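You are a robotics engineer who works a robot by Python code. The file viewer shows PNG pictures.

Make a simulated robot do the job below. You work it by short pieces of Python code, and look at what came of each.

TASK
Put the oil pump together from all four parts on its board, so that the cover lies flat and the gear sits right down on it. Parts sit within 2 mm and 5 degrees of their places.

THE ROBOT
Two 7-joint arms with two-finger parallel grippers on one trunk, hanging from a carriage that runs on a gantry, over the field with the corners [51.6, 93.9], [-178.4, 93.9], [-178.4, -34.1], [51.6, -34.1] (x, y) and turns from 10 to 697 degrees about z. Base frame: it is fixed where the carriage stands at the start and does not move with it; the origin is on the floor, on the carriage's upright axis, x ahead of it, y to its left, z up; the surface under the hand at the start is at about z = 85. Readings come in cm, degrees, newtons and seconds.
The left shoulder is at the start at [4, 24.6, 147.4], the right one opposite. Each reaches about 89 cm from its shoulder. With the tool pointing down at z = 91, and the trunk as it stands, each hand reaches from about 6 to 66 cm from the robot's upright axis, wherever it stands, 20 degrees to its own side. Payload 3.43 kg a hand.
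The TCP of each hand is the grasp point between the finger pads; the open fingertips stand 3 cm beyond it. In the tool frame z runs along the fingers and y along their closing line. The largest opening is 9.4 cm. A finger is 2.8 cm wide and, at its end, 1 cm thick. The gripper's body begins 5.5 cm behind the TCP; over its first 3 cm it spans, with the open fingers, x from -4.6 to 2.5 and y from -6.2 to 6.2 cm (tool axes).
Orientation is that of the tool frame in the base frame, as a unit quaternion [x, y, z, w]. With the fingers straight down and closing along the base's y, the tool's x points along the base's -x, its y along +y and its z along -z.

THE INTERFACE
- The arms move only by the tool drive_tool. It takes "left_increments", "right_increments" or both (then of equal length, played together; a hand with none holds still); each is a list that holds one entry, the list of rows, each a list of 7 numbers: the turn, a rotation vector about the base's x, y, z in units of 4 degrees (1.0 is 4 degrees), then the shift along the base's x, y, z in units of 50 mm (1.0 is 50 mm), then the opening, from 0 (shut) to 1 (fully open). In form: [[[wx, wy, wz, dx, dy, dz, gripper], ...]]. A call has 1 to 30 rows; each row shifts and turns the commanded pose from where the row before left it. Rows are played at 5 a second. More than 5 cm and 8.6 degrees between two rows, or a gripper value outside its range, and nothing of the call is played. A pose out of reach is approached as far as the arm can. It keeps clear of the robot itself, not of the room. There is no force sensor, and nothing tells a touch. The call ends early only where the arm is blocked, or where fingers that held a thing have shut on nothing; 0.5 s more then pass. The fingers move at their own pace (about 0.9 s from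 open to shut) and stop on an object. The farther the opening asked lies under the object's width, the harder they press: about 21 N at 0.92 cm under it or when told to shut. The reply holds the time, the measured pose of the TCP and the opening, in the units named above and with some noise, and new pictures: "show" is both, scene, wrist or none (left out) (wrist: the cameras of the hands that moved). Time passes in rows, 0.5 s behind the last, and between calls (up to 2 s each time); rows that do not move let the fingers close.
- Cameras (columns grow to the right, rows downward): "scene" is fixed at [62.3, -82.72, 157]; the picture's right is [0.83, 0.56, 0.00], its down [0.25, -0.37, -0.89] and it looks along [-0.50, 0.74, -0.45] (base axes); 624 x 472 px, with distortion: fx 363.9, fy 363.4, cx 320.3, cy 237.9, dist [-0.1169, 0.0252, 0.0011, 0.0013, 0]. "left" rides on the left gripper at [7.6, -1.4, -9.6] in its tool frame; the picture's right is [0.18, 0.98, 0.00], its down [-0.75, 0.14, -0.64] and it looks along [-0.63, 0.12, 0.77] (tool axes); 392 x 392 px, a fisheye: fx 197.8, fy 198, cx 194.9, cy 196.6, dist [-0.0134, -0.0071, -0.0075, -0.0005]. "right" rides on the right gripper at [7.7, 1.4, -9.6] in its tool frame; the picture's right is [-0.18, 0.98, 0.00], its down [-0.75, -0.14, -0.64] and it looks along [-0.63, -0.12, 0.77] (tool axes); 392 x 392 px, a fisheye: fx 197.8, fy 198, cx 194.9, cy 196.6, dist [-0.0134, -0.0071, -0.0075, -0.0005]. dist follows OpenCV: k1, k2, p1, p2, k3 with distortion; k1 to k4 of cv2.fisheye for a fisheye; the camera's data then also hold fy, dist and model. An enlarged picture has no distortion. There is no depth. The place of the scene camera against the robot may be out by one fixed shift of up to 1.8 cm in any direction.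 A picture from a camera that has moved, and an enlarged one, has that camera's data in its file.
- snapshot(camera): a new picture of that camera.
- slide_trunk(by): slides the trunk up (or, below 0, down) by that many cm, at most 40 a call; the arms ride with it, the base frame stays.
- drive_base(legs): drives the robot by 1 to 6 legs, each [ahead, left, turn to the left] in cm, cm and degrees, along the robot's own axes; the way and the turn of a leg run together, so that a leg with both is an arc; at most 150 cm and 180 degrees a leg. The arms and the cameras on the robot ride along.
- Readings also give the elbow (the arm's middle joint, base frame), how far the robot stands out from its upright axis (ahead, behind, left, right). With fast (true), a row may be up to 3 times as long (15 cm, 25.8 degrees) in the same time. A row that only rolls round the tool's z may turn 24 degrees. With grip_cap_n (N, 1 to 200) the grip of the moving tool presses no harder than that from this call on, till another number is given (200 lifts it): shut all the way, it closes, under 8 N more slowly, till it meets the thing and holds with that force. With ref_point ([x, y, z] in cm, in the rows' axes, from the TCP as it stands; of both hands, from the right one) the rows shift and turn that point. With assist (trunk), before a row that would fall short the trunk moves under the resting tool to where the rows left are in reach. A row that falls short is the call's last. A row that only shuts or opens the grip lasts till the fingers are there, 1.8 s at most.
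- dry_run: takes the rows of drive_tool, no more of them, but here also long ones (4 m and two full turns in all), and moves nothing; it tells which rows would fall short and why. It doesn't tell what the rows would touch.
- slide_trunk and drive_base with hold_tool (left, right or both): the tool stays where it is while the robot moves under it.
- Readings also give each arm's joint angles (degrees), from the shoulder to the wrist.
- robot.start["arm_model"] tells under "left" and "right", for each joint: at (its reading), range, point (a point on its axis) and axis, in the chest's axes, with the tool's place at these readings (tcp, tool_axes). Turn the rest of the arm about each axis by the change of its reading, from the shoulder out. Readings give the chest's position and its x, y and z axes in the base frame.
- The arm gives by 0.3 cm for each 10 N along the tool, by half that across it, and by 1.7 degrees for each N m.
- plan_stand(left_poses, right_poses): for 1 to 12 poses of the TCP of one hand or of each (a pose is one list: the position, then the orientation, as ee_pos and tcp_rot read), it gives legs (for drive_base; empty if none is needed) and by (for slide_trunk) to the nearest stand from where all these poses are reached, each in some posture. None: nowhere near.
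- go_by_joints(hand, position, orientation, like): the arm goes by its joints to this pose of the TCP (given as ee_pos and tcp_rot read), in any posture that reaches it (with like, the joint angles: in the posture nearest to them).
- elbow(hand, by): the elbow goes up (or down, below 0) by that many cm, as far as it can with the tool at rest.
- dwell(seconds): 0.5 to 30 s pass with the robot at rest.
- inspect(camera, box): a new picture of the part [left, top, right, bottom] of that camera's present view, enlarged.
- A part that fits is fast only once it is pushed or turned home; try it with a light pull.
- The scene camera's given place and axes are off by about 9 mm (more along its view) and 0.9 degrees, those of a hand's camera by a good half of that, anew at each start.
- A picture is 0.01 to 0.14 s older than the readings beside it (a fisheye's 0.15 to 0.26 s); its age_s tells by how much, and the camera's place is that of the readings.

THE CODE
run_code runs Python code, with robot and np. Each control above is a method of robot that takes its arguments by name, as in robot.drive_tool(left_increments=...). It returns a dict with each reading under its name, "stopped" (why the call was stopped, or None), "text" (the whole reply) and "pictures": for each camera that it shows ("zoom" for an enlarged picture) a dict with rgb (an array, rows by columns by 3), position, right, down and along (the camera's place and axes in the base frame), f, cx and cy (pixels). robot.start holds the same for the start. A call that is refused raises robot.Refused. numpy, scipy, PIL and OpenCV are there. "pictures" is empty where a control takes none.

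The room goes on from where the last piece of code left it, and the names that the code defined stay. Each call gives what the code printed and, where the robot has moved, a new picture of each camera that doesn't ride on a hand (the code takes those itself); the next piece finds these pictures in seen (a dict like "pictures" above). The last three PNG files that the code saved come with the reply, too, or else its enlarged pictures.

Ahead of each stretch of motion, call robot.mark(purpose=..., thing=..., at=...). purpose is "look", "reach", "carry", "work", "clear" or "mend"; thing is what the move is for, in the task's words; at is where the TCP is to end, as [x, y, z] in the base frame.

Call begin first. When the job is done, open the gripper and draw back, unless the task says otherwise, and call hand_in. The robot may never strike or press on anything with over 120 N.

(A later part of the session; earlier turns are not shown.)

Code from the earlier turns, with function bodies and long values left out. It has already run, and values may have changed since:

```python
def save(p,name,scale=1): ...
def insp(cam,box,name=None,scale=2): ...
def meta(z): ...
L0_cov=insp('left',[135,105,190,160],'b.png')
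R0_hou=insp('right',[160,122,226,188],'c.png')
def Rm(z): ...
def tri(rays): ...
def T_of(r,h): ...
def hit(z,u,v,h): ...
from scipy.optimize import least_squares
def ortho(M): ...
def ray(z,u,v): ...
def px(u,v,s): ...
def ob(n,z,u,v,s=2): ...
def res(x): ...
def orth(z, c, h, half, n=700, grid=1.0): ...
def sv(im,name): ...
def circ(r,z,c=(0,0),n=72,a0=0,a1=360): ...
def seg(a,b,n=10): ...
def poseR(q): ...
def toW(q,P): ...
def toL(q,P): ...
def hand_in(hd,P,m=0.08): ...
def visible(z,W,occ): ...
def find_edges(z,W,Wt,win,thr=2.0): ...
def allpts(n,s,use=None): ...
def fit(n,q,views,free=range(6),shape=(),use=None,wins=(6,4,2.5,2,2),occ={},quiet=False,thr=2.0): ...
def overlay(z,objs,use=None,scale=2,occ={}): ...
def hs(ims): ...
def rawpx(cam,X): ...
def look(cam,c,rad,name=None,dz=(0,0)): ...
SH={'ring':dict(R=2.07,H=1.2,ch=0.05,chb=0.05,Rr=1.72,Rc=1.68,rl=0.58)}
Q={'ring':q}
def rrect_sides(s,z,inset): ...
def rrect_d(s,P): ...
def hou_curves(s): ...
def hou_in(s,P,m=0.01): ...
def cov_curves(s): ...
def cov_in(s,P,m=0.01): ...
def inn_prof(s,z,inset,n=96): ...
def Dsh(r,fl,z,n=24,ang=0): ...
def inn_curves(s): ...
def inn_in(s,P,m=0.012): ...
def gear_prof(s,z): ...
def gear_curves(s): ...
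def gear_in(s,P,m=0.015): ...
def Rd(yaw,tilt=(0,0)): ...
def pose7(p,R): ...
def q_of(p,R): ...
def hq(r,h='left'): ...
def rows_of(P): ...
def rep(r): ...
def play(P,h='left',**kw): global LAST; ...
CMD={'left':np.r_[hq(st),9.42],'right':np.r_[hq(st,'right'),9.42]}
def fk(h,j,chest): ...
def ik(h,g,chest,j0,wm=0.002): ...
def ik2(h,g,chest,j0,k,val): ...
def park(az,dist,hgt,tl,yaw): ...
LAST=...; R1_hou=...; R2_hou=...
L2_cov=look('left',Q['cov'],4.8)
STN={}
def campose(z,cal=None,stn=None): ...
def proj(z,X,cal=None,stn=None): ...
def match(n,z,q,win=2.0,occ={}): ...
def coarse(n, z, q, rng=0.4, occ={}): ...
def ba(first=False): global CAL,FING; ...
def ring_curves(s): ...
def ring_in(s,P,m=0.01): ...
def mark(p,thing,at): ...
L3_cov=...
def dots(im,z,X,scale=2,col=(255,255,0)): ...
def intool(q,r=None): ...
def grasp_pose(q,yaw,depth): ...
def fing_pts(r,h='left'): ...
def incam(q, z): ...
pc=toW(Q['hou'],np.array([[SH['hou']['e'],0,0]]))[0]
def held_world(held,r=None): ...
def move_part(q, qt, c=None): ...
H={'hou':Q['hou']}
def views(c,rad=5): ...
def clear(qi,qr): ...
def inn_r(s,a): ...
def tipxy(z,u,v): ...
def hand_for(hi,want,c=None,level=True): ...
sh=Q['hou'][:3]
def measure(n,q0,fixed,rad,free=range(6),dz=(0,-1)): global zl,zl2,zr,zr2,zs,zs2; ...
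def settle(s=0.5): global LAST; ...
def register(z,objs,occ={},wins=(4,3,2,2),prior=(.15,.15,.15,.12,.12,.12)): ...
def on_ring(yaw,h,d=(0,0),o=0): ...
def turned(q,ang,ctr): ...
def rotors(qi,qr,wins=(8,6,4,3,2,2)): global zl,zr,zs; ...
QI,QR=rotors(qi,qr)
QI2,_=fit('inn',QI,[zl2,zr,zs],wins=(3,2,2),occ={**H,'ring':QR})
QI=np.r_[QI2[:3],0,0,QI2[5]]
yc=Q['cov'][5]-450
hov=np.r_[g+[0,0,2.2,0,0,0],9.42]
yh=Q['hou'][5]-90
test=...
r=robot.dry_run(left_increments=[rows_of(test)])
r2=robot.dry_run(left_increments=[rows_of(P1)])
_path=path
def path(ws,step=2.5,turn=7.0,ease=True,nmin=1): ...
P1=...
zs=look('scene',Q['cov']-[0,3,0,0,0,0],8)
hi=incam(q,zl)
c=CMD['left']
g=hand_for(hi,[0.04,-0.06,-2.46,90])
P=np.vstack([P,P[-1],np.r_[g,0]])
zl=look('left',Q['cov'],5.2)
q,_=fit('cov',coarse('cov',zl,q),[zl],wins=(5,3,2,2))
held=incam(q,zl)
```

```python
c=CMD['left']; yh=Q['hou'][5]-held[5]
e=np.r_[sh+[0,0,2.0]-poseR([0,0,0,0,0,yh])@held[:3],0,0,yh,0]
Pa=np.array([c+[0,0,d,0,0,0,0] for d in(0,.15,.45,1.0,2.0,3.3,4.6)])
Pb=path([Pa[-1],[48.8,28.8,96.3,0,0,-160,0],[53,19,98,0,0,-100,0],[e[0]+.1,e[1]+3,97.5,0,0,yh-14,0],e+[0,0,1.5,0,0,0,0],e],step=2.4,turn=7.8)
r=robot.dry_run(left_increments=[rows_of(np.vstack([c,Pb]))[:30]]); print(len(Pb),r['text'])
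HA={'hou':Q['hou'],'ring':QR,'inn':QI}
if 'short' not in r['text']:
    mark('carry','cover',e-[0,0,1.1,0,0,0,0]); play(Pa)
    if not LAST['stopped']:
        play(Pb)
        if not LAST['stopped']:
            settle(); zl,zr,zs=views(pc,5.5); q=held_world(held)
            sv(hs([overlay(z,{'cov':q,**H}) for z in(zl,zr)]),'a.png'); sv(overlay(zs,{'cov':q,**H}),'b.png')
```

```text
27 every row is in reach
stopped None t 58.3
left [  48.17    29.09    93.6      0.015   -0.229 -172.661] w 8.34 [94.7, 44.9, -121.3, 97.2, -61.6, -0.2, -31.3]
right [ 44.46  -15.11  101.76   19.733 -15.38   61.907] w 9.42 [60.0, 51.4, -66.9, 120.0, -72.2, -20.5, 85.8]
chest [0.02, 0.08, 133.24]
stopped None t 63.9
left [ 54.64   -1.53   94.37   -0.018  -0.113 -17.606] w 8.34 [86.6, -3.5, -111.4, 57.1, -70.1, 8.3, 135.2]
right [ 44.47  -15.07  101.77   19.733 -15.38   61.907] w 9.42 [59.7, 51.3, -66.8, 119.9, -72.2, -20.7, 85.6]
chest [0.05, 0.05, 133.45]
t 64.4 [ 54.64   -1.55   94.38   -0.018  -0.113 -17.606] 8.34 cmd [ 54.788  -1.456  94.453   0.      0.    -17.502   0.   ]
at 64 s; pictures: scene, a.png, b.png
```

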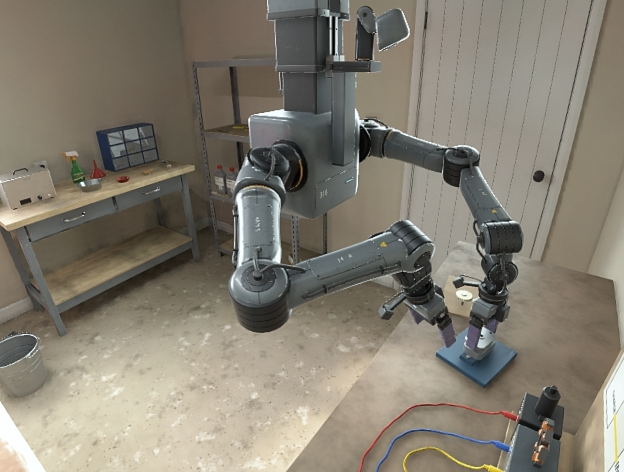

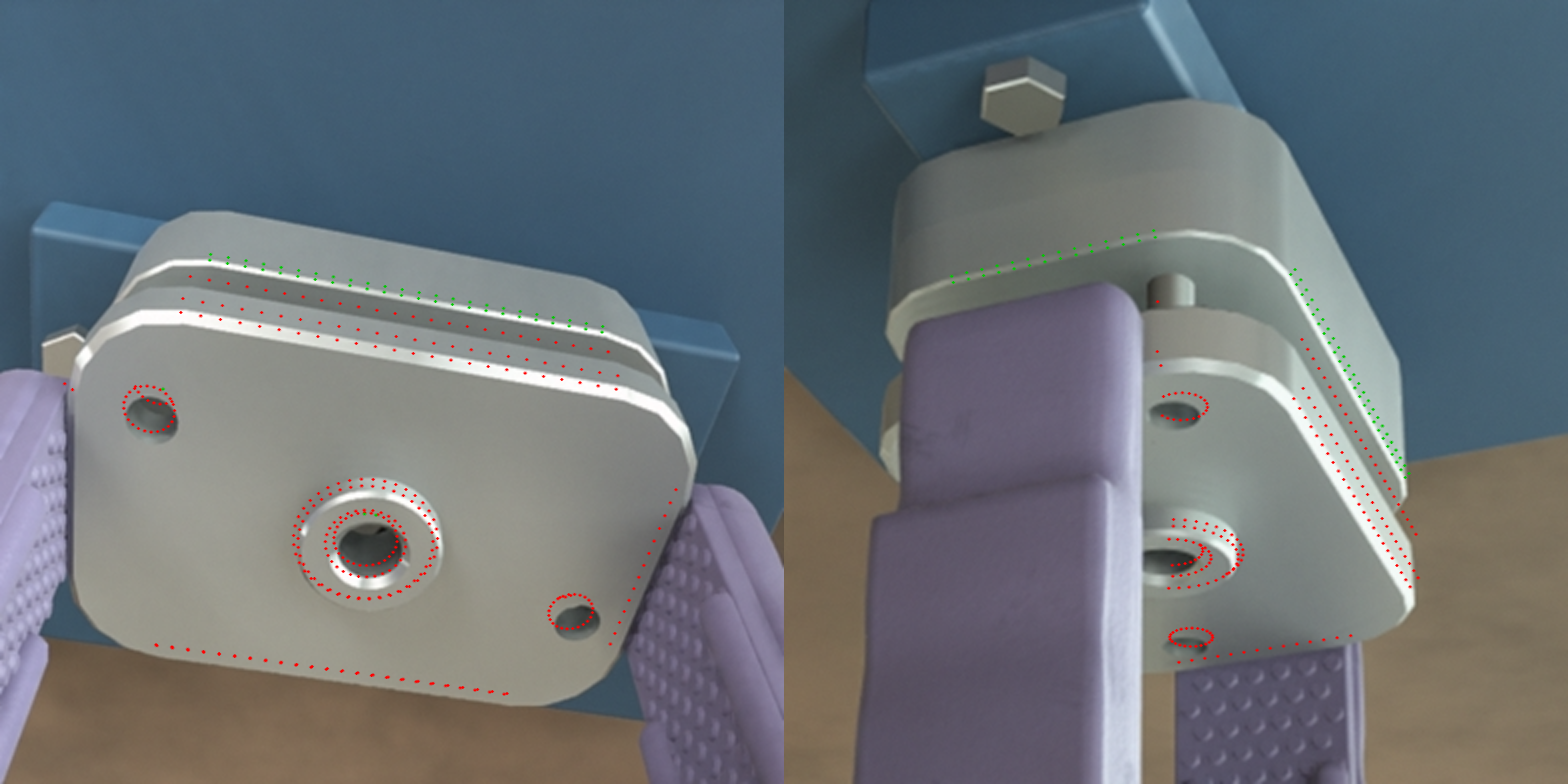

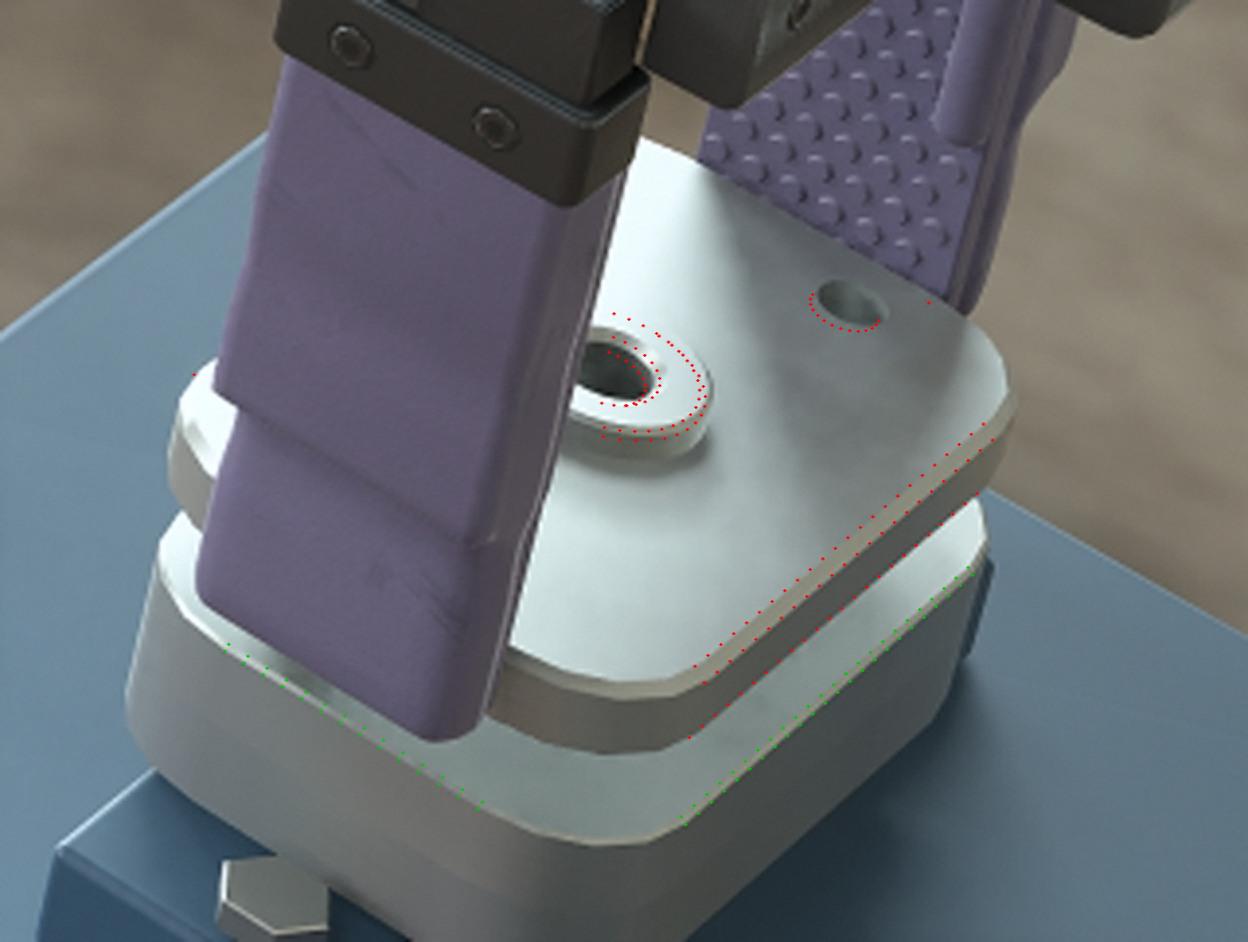

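```python
def rrect_sides(s,z,inset):
    a=s['a']-inset;b=s['b']-inset;r=s['rc']-inset;m=r+.05; N=s.get('nc',4)
    out=[seg((-a+m,b,z),(a-m,b,z),24),seg((-a+m,-b,z),(a-m,-b,z),24),seg((a,-b+m,z),(a,b-m,z),14),seg((-a,-b+m,z),(-a,b-m,z),14)]
    t=np.linspace(0,np.pi/2,N+1)
    for sx in(1,-1):
        for sy in(1,-1):
            v=np.c_[sx*(a-r+r*np.cos(t)),sy*(b-r+r*np.sin(t)),np.full(N+1,z)]; out+=[seg(v[i],v[i+1],3) for i in range(N)]
    return np.vstack(out)
for N in(3,4,5):
    SH['hou']['nc']=N; _,s_=fit('hou',Q['hou'],[R0_hou,R1_hou,R2_hou],free=[0,1],shape=['rc'],use=['side','side2'],wins=(6,4,2,2))
SH['hou']['nc']=4; _,SH['hou']=fit('hou',Q['hou'],[R0_hou,R1_hou,R2_hou],free=[0,1],shape=['rc'],use=['side','side2'],wins=(6,4,2,2))
_,SH['cov']=fit('cov',Q['cov'],[L0_cov,L2_cov,L3_cov],free=[0,1],shape=['rc'],use=['side','side2'],wins=(6,4,2,2))
def joint(n,q,vs,fixed,wins=(5,3,2,2,2),occ={}):
    keys=sorted({(z['cam'],z['t']) for z in vs}); q=np.array(q,float)
    pr={'left':[.15,.15,.15,.15,.15,.15],'right':[.06,.06,.06,.08,.08,.08],'scene':[.05,.05,.05,.02,.02,.02]}
    for win in wins:
        M=[]
        for z in vs:
            for m,qq in {**fixed,n:q}.items():
                e,nn,ok=match(m,z,qq,win,{**occ,**fixed,n:q}); M.append((m,z,allpts(m,SH[m])[ok],e,nn))
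        def r(x):
            stn={k:x[6+6*i:12+6*i] for i,k in enumerate(keys)}; k=max(.5,win/4)
            d=np.concatenate([((proj(z,toW(x[:6] if m==n else fixed[m],P),None,stn)-e)*nn).sum(1) for m,z,P,e,nn in M if len(P)])
            return np.concatenate([np.sign(d)*np.sqrt(np.log1p((d/k)**2))*k]+[stn[k]/pr[k[0]] for k in keys])
        so=least_squares(r,np.concatenate([q]+[STN.get(k,np.zeros(6)) for k in keys])); q=so.x[:6]
        STN.update({k:so.x[6+6*i:12+6*i] for i,k in enumerate(keys)})
    sd=np.sqrt(np.diag(np.linalg.inv(so.jac.T@so.jac)))[:6]
    print(n,'off',q[:3]-sh,q[3:],'sd',sd,[(m,z['cam'][0],len(P),round(float(np.median(abs(((proj(z,toW(q if m==n else fixed[m],P))-e)*nn).sum(1)))),2)) for m,z,P,e,nn in M if len(P)])
    return q
def meas_cov(q):
    global zl,zr,zs
    zl,zr,zs=views(pc,5.5)
    for z in(zr,zs): register(z,H,{'cov':q},wins=(8,6,4,3,2,2))
    q,_=fit('cov',q,[zr,zs],free=[0,1,2,5],wins=(10,8,6,4,3,2),occ=H)
    register(zl,{'cov':q},H)
    q=joint('cov',q,[zl,zr,zs],H); print('held',incam(q,zl))
    sv(hs([overlay(z,{'cov':q,**H}) for z in(zl,zr)]),'a.png'); sv(overlay(zs,{'cov':q,**H}),'b.png'); return q
q=meas_cov(q)
```

```text
hou pose [54.709 -1.489 90.005  0.     0.    72.382] {'rc': 1.354} n [205, 198, 176] med 0.22
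hou pose [54.709 -1.489 90.005  0.     0.    72.382] {'rc': 1.395} n [242, 225, 199] med 0.19
hou pose [54.709 -1.488 90.005  0.     0.    72.382] {'rc': 1.411} n [272, 252, 222] med 0.24
hou pose [54.709 -1.489 90.005  0.     0.    72.382] {'rc': 1.395} n [242, 225, 199] med 0.19
cov pose [ 47.964  29.079  86.634   0.      0.    277.216] {'rc': 1.424} n [231, 140, 156] med 0.18
reg ('right', 64.4) [ 0.084 -0.042  0.035  0.014 -0.004  0.007] 121 0.12
reg ('scene', 64.4) [-0.04  -0.006 -0.068  0.009  0.005  0.011] 111 0.18
cov pose [54.619 -1.534 91.98  -0.377  0.266 72.318] {} n [240, 208] med 0.3
reg ('left', 64.4) [ 0.005 -0.105  0.138  0.028 -0.053 -0.008] 335 0.11
cov off [-0.092 -0.049  1.975] [-0.159  0.248 72.292] sd [0.003 0.007 0.006 0.07  0.105 0.053] [('hou', 'l', 80, 0.11), ('cov', 'l', 332, 0.11), ('hou', 'r', 120, 0.12), ('cov', 'r', 224, 0.16), ('hou', 's', 111, 0.24), ('cov', 's', 190, 0.16)]
held [-0.063 -0.063 -2.46  -0.253  0.238 89.948]
at 64 s; pictures: a.png, b.png
```

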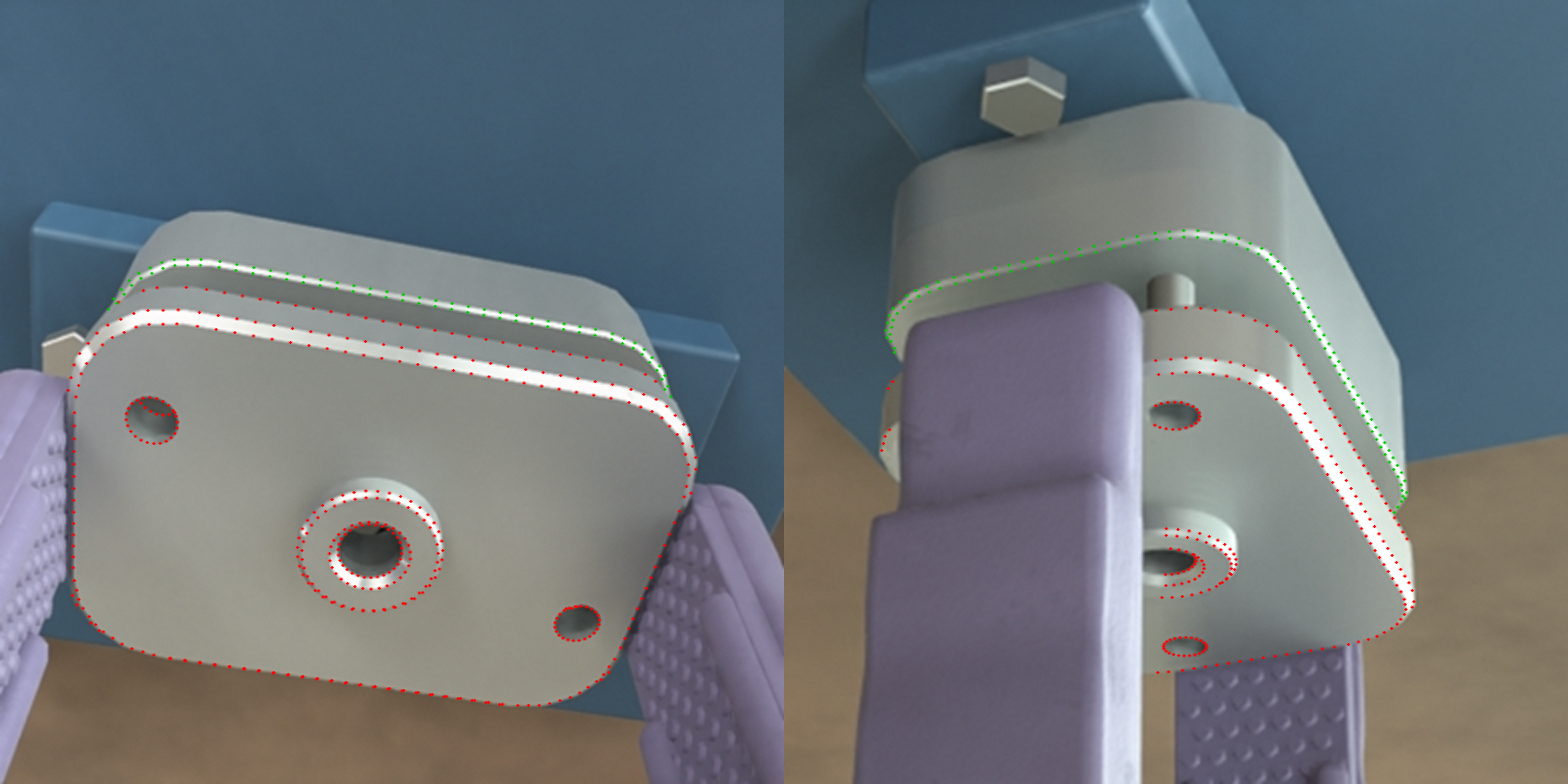

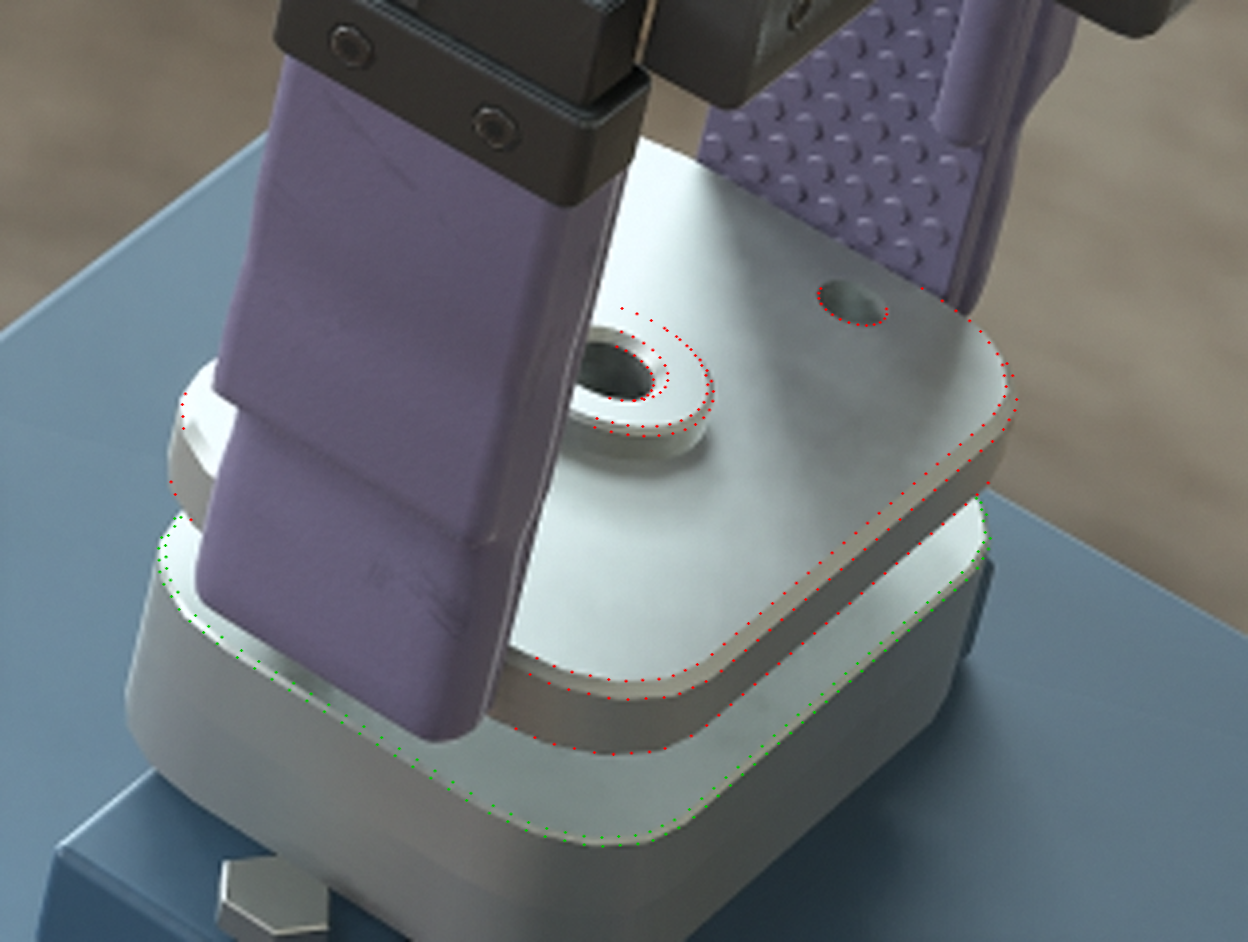

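```python
c=CMD['left']; a=c+[0.05,0.035,-0.32,0,0,0.08,0]
mark('carry','cover',a-[0,0,.8,0,0,0,0]); play(np.array([c,(a+c)/2,a])); settle()
q=meas_cov(q+[.08,.04,-.32,0,0,0])
```

```text
stopped None t 64.9
left [ 54.81   -1.54   94.11   -0.018  -0.113 -17.606] w 8.34 [86.2, -3.7, -111.6, 56.7, -69.9, 8.2, 135.0]
right [ 44.46  -15.09  101.76   19.733 -15.38   61.907] w 9.42 [59.7, 51.3, -66.8, 119.9, -72.2, -20.7, 85.6]
chest [0.04, 0.04, 133.45]
t 65.4 [ 54.81   -1.55   94.13   -0.018  -0.113 -17.606] 8.34 cmd [ 54.838  -1.421  94.133   0.      0.    -17.422   0.   ]
reg ('right', 65.4) [ 0.082 -0.049  0.044  0.003 -0.006  0.012] 109 0.12
reg ('scene', 65.4) [-0.047 -0.027 -0.056 -0.002  0.011  0.018] 95 0.23
cov pose [54.611 -1.54  91.675 -0.159  0.248 72.239] {} n [251, 204] med 0.21
reg ('left', 65.4) [-0.069 -0.138  0.057  0.046 -0.039  0.057] 321 0.1
cov off [-0.099 -0.056  1.669] [-0.158  0.191 72.276] sd [0.004 0.008 0.006 0.073 0.104 0.053] [('hou', 'l', 83, 0.08), ('cov', 'l', 313, 0.11), ('hou', 'r', 109, 0.11), ('cov', 'r', 234, 0.14), ('hou', 's', 99, 0.29), ('cov', 's', 186, 0.2)]
held [-0.064 -0.065 -2.461 -0.288  0.244 89.938]
at 65 s; pictures: scene, a.png, b.png
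```

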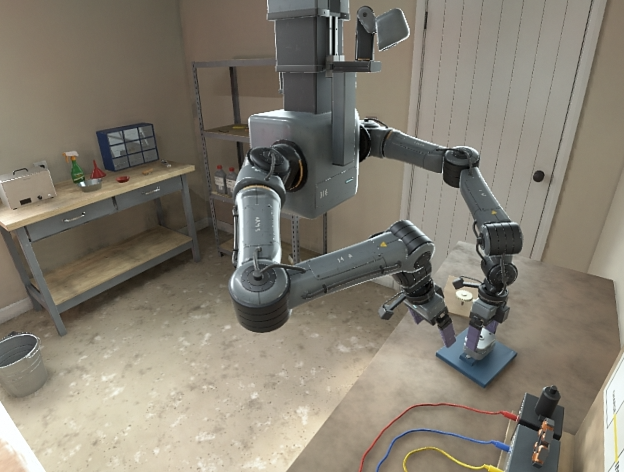

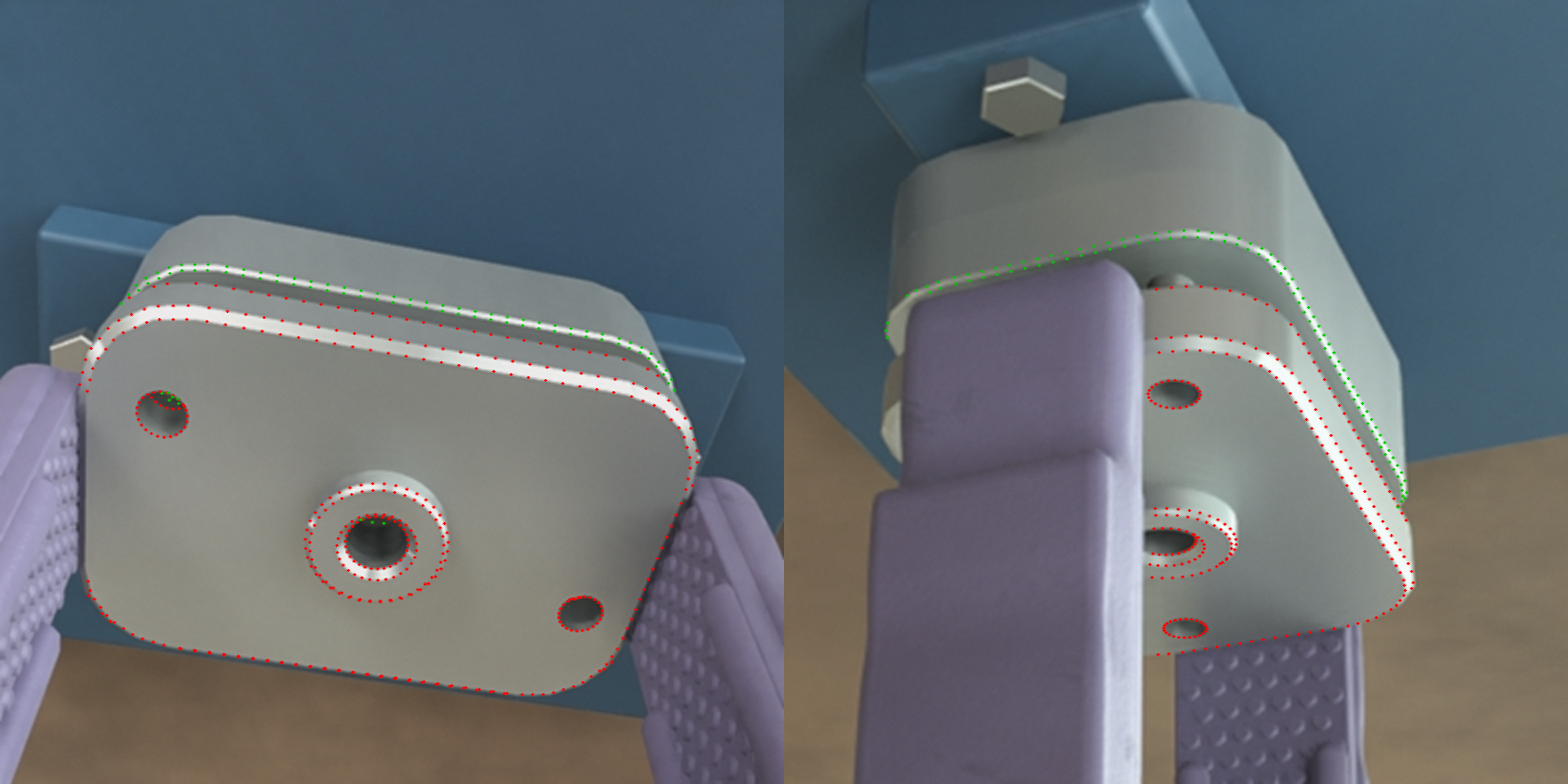

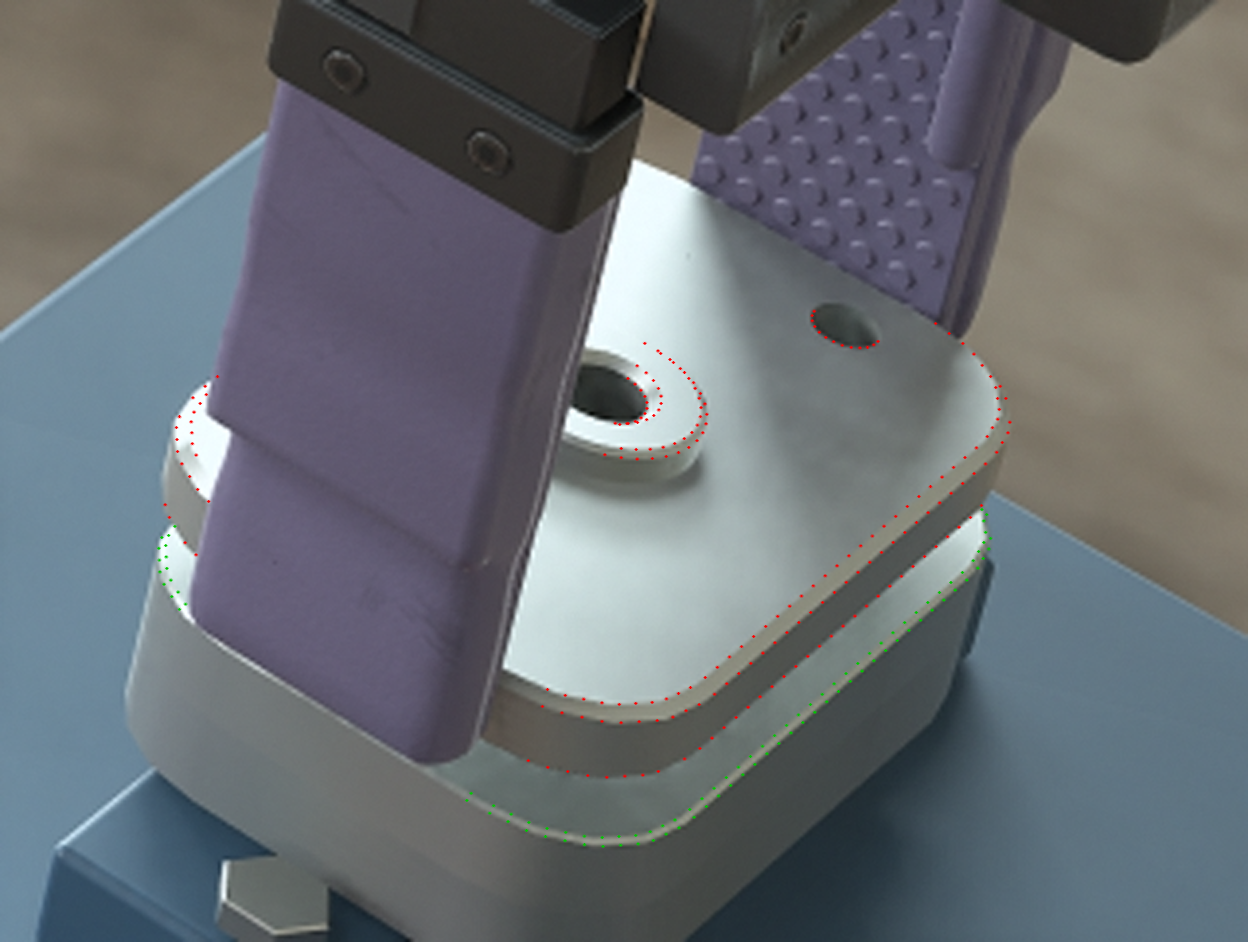

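```python
c=CMD['left']; a=c+[0.085,0.05,-0.03,0,0,0.08,0]; b=a+[0,0,-.37,0,0,0,0]
mark('carry','cover',b-[0,0,.4,0,0,0,0]); play(np.array([c,a,(a+b)/2,b])); settle()
q=meas_cov(q+[.09,.05,-.38,0,0,0])
```

```text
stopped None t 66.3
left [ 54.82   -1.46   93.59   -0.018  -0.113 -17.719] w 8.34 [85.7, -3.9, -111.9, 55.9, -69.5, 8.3, 134.4]
right [ 44.36  -15.12  101.72   19.733 -15.38   61.907] w 9.42 [59.7, 51.3, -66.8, 119.9, -72.2, -20.7, 85.6]
chest [0.04, 0.04, 133.45]
t 66.8 [ 54.82   -1.46   93.59   -0.018  -0.113 -17.606] 8.34 cmd [ 54.923  -1.371  93.733   0.      0.    -17.342   0.   ]
reg ('right', 66.8) [ 0.082 -0.037  0.006  0.007  0.006  0.013] 87 0.13
reg ('scene', 66.8) [-0.029 -0.013 -0.039  0.001  0.006  0.018] 92 0.24
cov pose [54.753 -1.448 91.195 -0.158  0.191 72.262] {} n [241, 194] med 0.19
reg ('left', 66.8) [ 0.037 -0.096  0.046 -0.005 -0.023  0.091] 320 0.11
cov off [0.039 0.033 1.189] [-0.19   0.285 72.288] sd [0.004 0.007 0.005 0.072 0.113 0.056] [('hou', 'l', 95, 0.12), ('cov', 'l', 308, 0.12), ('hou', 'r', 87, 0.14), ('cov', 'r', 227, 0.13), ('hou', 's', 91, 0.3), ('cov', 's', 177, 0.19)]
held [-0.062 -0.063 -2.463 -0.221  0.215 89.957]
at 67 s; pictures: scene, a.png, b.png
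```

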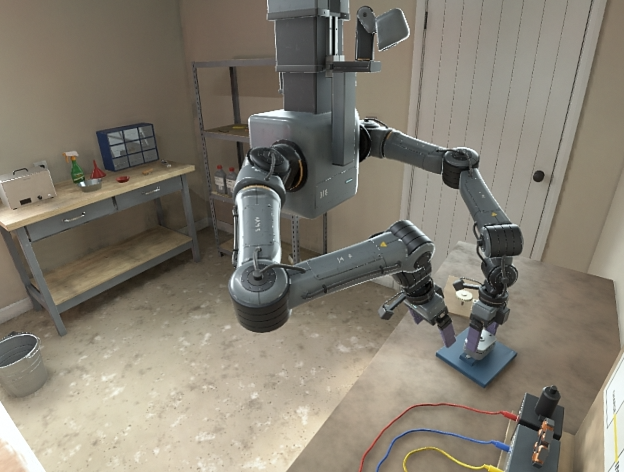

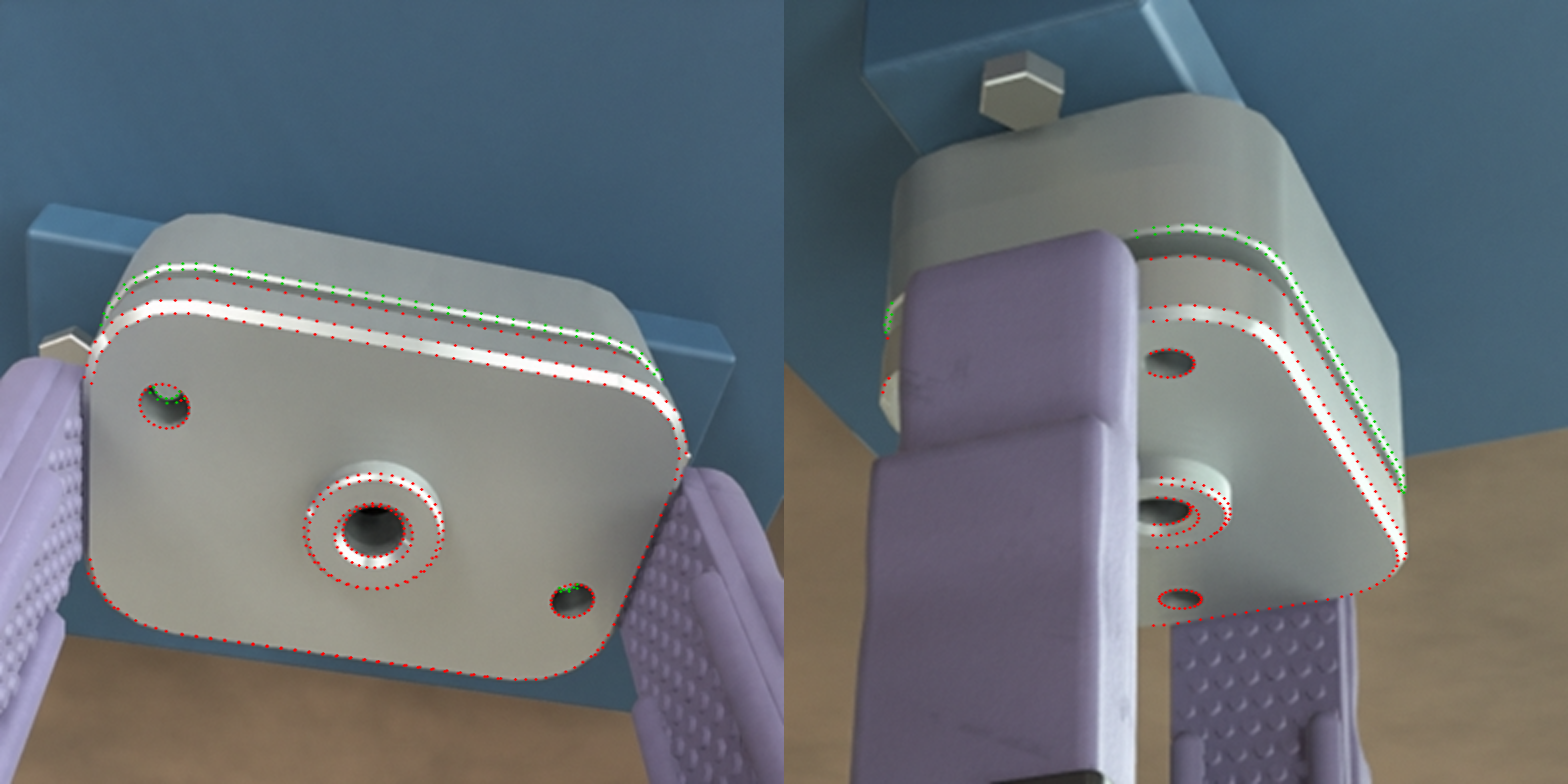

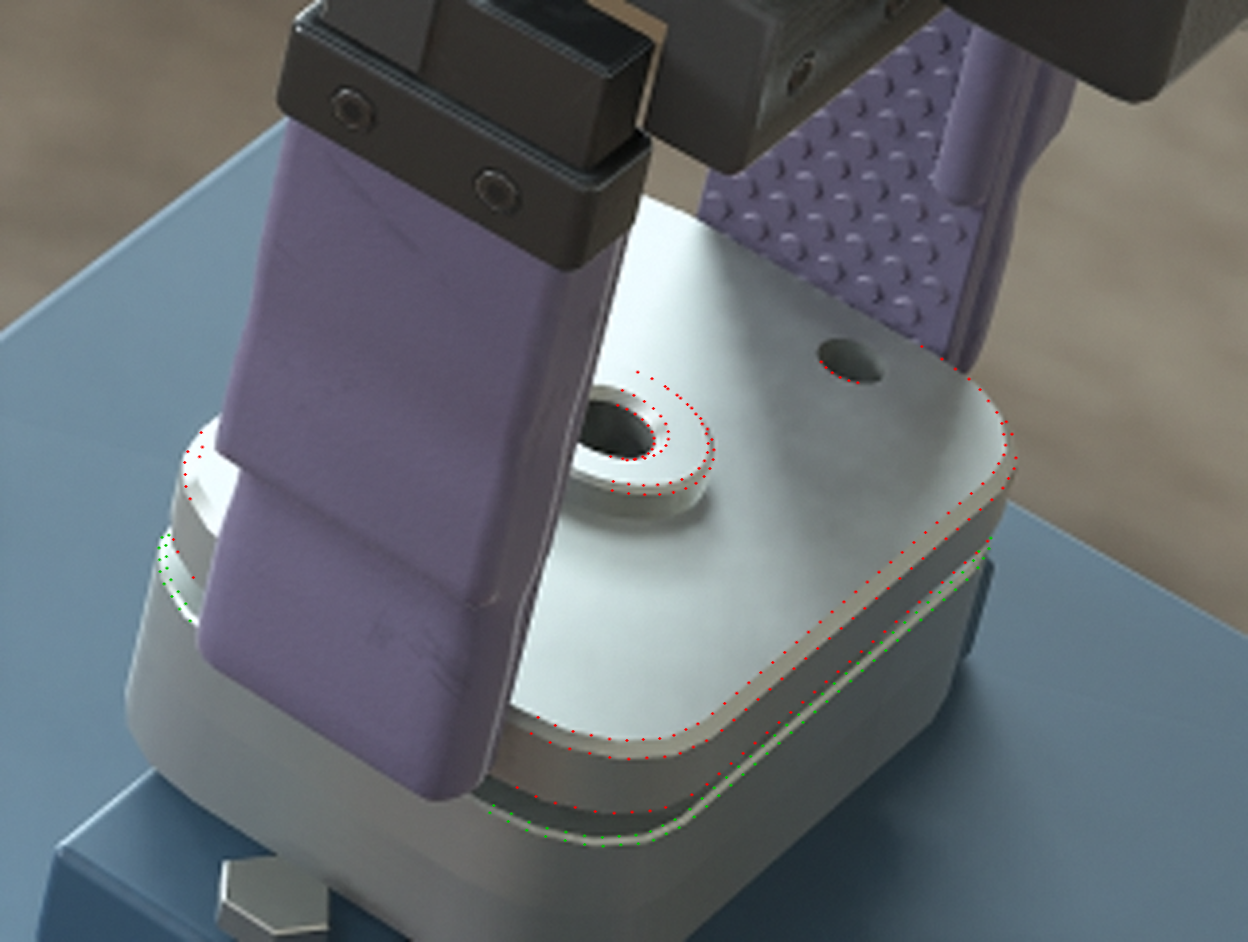

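```python
c=CMD['left']; b=c+[-0.035,-0.025,-0.5,0.1,-0.15,0,0]
mark('work','cover',b); play(np.array([c,c+(b-c)*.4,c+(b-c)*.75,b])); settle()
q=meas_cov(q+[-.02,-.02,-.29,0,0,0])
```

```text
stopped None t 67.8
left [ 54.81   -1.41   93.23    0.191  -0.262 -17.606] w 8.34 [85.4, -4.3, -112.1, 55.3, -69.4, 8.0, 134.5]
right [ 44.38  -15.11  101.73   19.733 -15.38   61.907] w 9.42 [59.7, 51.3, -66.8, 119.9, -72.2, -20.7, 85.6]
chest [0.05, 0.04, 133.45]
t 68.3 [ 54.81   -1.41   93.23    0.191  -0.262 -17.606] 8.34 cmd [ 54.888  -1.396  93.233   0.1    -0.15  -17.342   0.   ]
reg ('right', 68.3) [-0.001 -0.048  0.063  0.007 -0.021  0.009] 52 0.14
reg ('scene', 68.3) [ 0.013  0.008  0.02  -0.006 -0.012 -0.005] 38 0.32
cov pose [54.752 -1.632 90.986 -0.19   0.285 72.388] {} n [220, 186] med 0.36
reg ('left', 68.3) [-0.1   -0.017 -0.032  0.06  -0.02  -0.081] 325 0.16
cov off [ 0.053 -0.135  0.982] [ 0.033 -0.005 72.38 ] sd [0.006 0.011 0.009 0.073 0.12  0.062] [('hou', 'l', 51, 0.15), ('cov', 'l', 314, 0.16), ('hou', 'r', 53, 0.22), ('cov', 'r', 207, 0.17), ('hou', 's', 28, 0.18), ('cov', 's', 166, 0.16)]
held [-0.071 -0.064 -2.451 -0.281  0.279 89.921]
at 68 s; pictures: scene, a.png, b.png
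```

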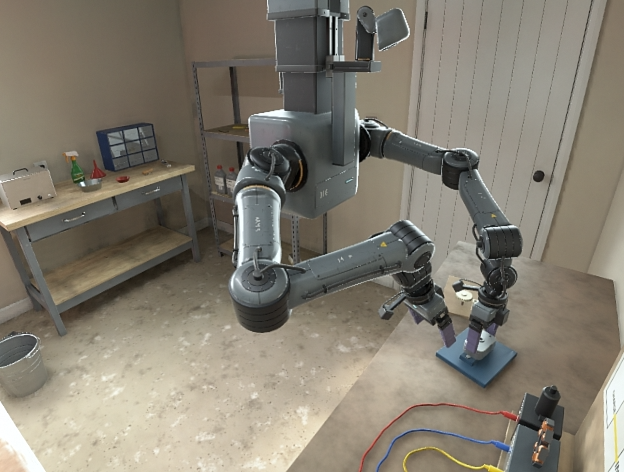

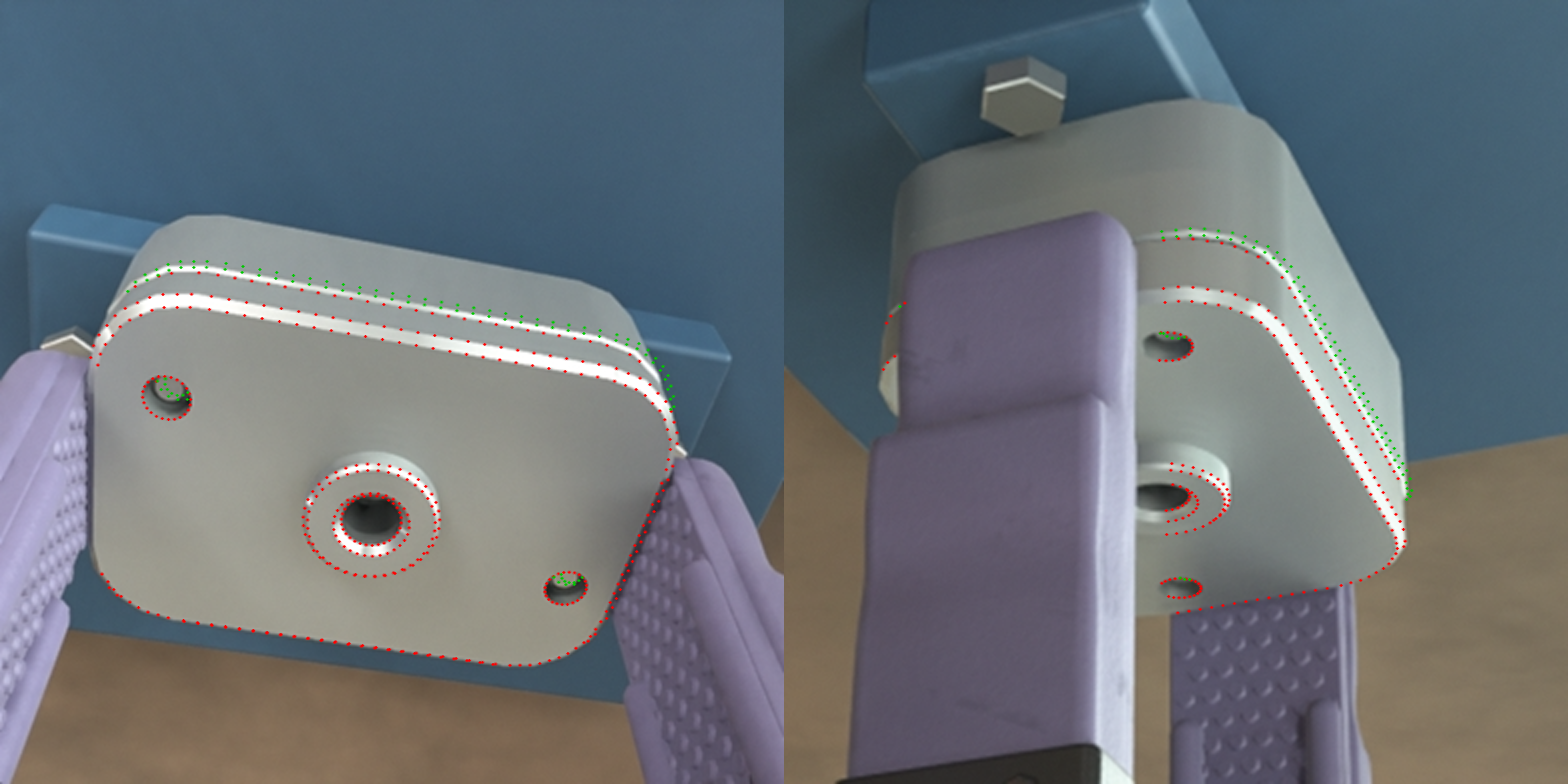

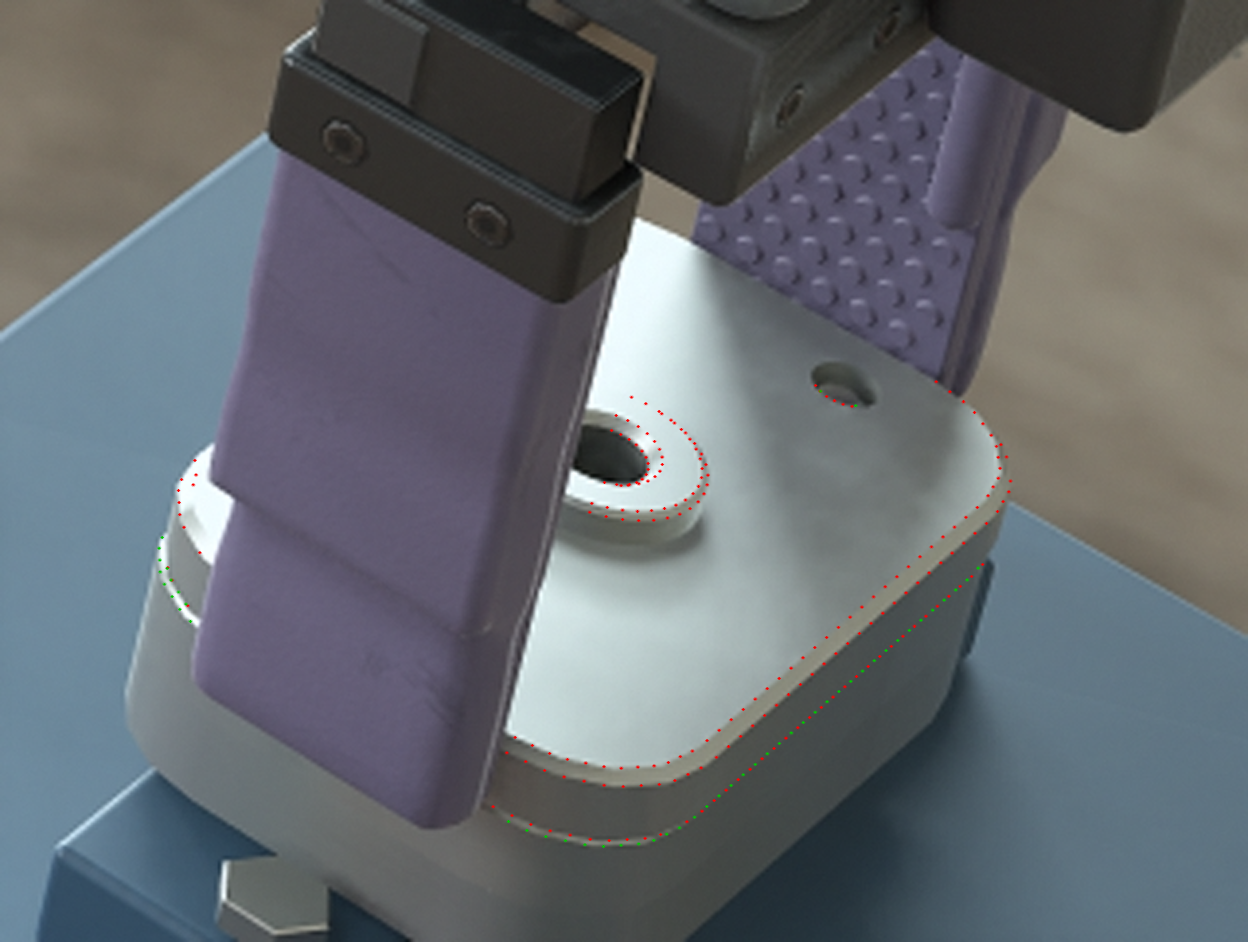

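```python
for z,x in((zr,[0.082,-0.04,0.02,0.007,0,0.012]),(zs,[-0.035,-0.013,-0.045,0.003,0.008,0.017])): STN[(z['cam'],z['t'])]=np.array(x)
q,_=fit('cov',np.r_[sh+[0.02,0.02,.86],0,0,72.35],[zr,zs],wins=(3,2,2),occ=H)
register(zl,{'cov':q},H); q=joint('cov',q,[zl,zr,zs],H,wins=(2,1.5,1.5)); QC=q
sv(hs([overlay(z,{'cov':q,**H}) for z in(zl,zr)]),'c.png')
tooth=Q['gear'][5]+SH['gear']['ph']; yg=tooth+6-72-90; print('tooth',tooth,'yaw',yg)
c=CMD['left'].copy(); c2=c.copy(); c2[6]=9.42
g=grasp_pose(np.r_[Q['gear'][:3],0,0,0],yg,0.85); hov=np.r_[g+[0,0,2.6,0,0,0],7.4]
P1=path([c2,c2+[0,0,2.5,0,0,0,0],[52,6,98,0,0,-22,7.4],[g[0]+.4,g[1]-1,97,0,0,yg,7.4],hov],step=2.4); P1[:4,6]=9.42; P1[4:,6]=7.4
r=robot.dry_run(left_increments=[rows_of(P1)]); print(len(P1),r['text'])
if abs(q[2]-sh[2]-0.87)<0.06 and 'short' not in r['text']:
    mark('clear','cover',c+[0,0,2.5,0,0,0,0]); play(np.array([c,c2]))
    mark('reach','gear',g); play(P1); settle()
    zl=look('left',Q['gear'],3.3)
    q,_=fit('gear',coarse('gear',zl,Q['gear']),[zl],wins=(5,3,2,2)); hi=incam(q,zl); print(hi)
    zr=look('right',pc,5.5)
    sv(hs([overlay(zl,{'gear':q}),overlay(zr,{})]),'a.png')
```

```text
cov pose [54.761 -1.483 90.891  0.298  0.206 72.333] {} n [234, 178] med 0.25
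reg ('left', 68.3) [ 0.031 -0.078  0.023  0.074  0.021  0.122] 321 0.15
cov off [ 0.043 -0.015  0.896] [ 0.128  0.078 72.386] sd [0.005 0.006 0.007 0.074 0.117 0.059] [('hou', 'l', 107, 0.11), ('cov', 'l', 323, 0.14), ('hou', 'r', 85, 0.12), ('cov', 'r', 221, 0.19), ('hou', 's', 31, 0.29), ('cov', 's', 155, 0.16)]
tooth 125.63376051184186 yaw -30.366239488158158
15 every row is in reach
stopped None t 68.9
left [ 54.78   -1.5    93.17    0.191  -0.262 -17.606] w 9.39 [85.3, -4.3, -112.2, 55.3, -69.3, 7.9, 134.5]
right [ 44.37  -15.12  101.72   19.733 -15.38   61.907] w 9.42 [59.7, 51.3, -66.8, 119.9, -72.2, -20.7, 85.6]
chest [0.05, 0.04, 133.44]
stopped None t 72.1
left [ 45.03   18.83   94.6     0.051  -0.251 -30.38 ] w 7.38 [93.3, 34.9, -117.3, 103.9, -64.5, -3.4, 127.1]
right [ 44.37  -15.13  101.73   19.733 -15.38   61.907] w 9.42 [59.8, 51.3, -66.7, 120.0, -72.3, -20.6, 85.7]
chest [0.06, -0.09, 133.32]
t 72.6 [ 45.06   18.84   94.64   -0.171  -0.191 -30.38 ] 7.38 cmd [ 45.032  18.83   94.534   0.      0.    -30.366   7.4  ]
gear pose [ 45.219  18.83   89.714   0.144   0.01  125.222] {} n [292] med 0.15
[ -0.017   0.007  -4.952   0.015   0.408 155.664]
at 73 s; pictures: scene, c.png, a.png
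```

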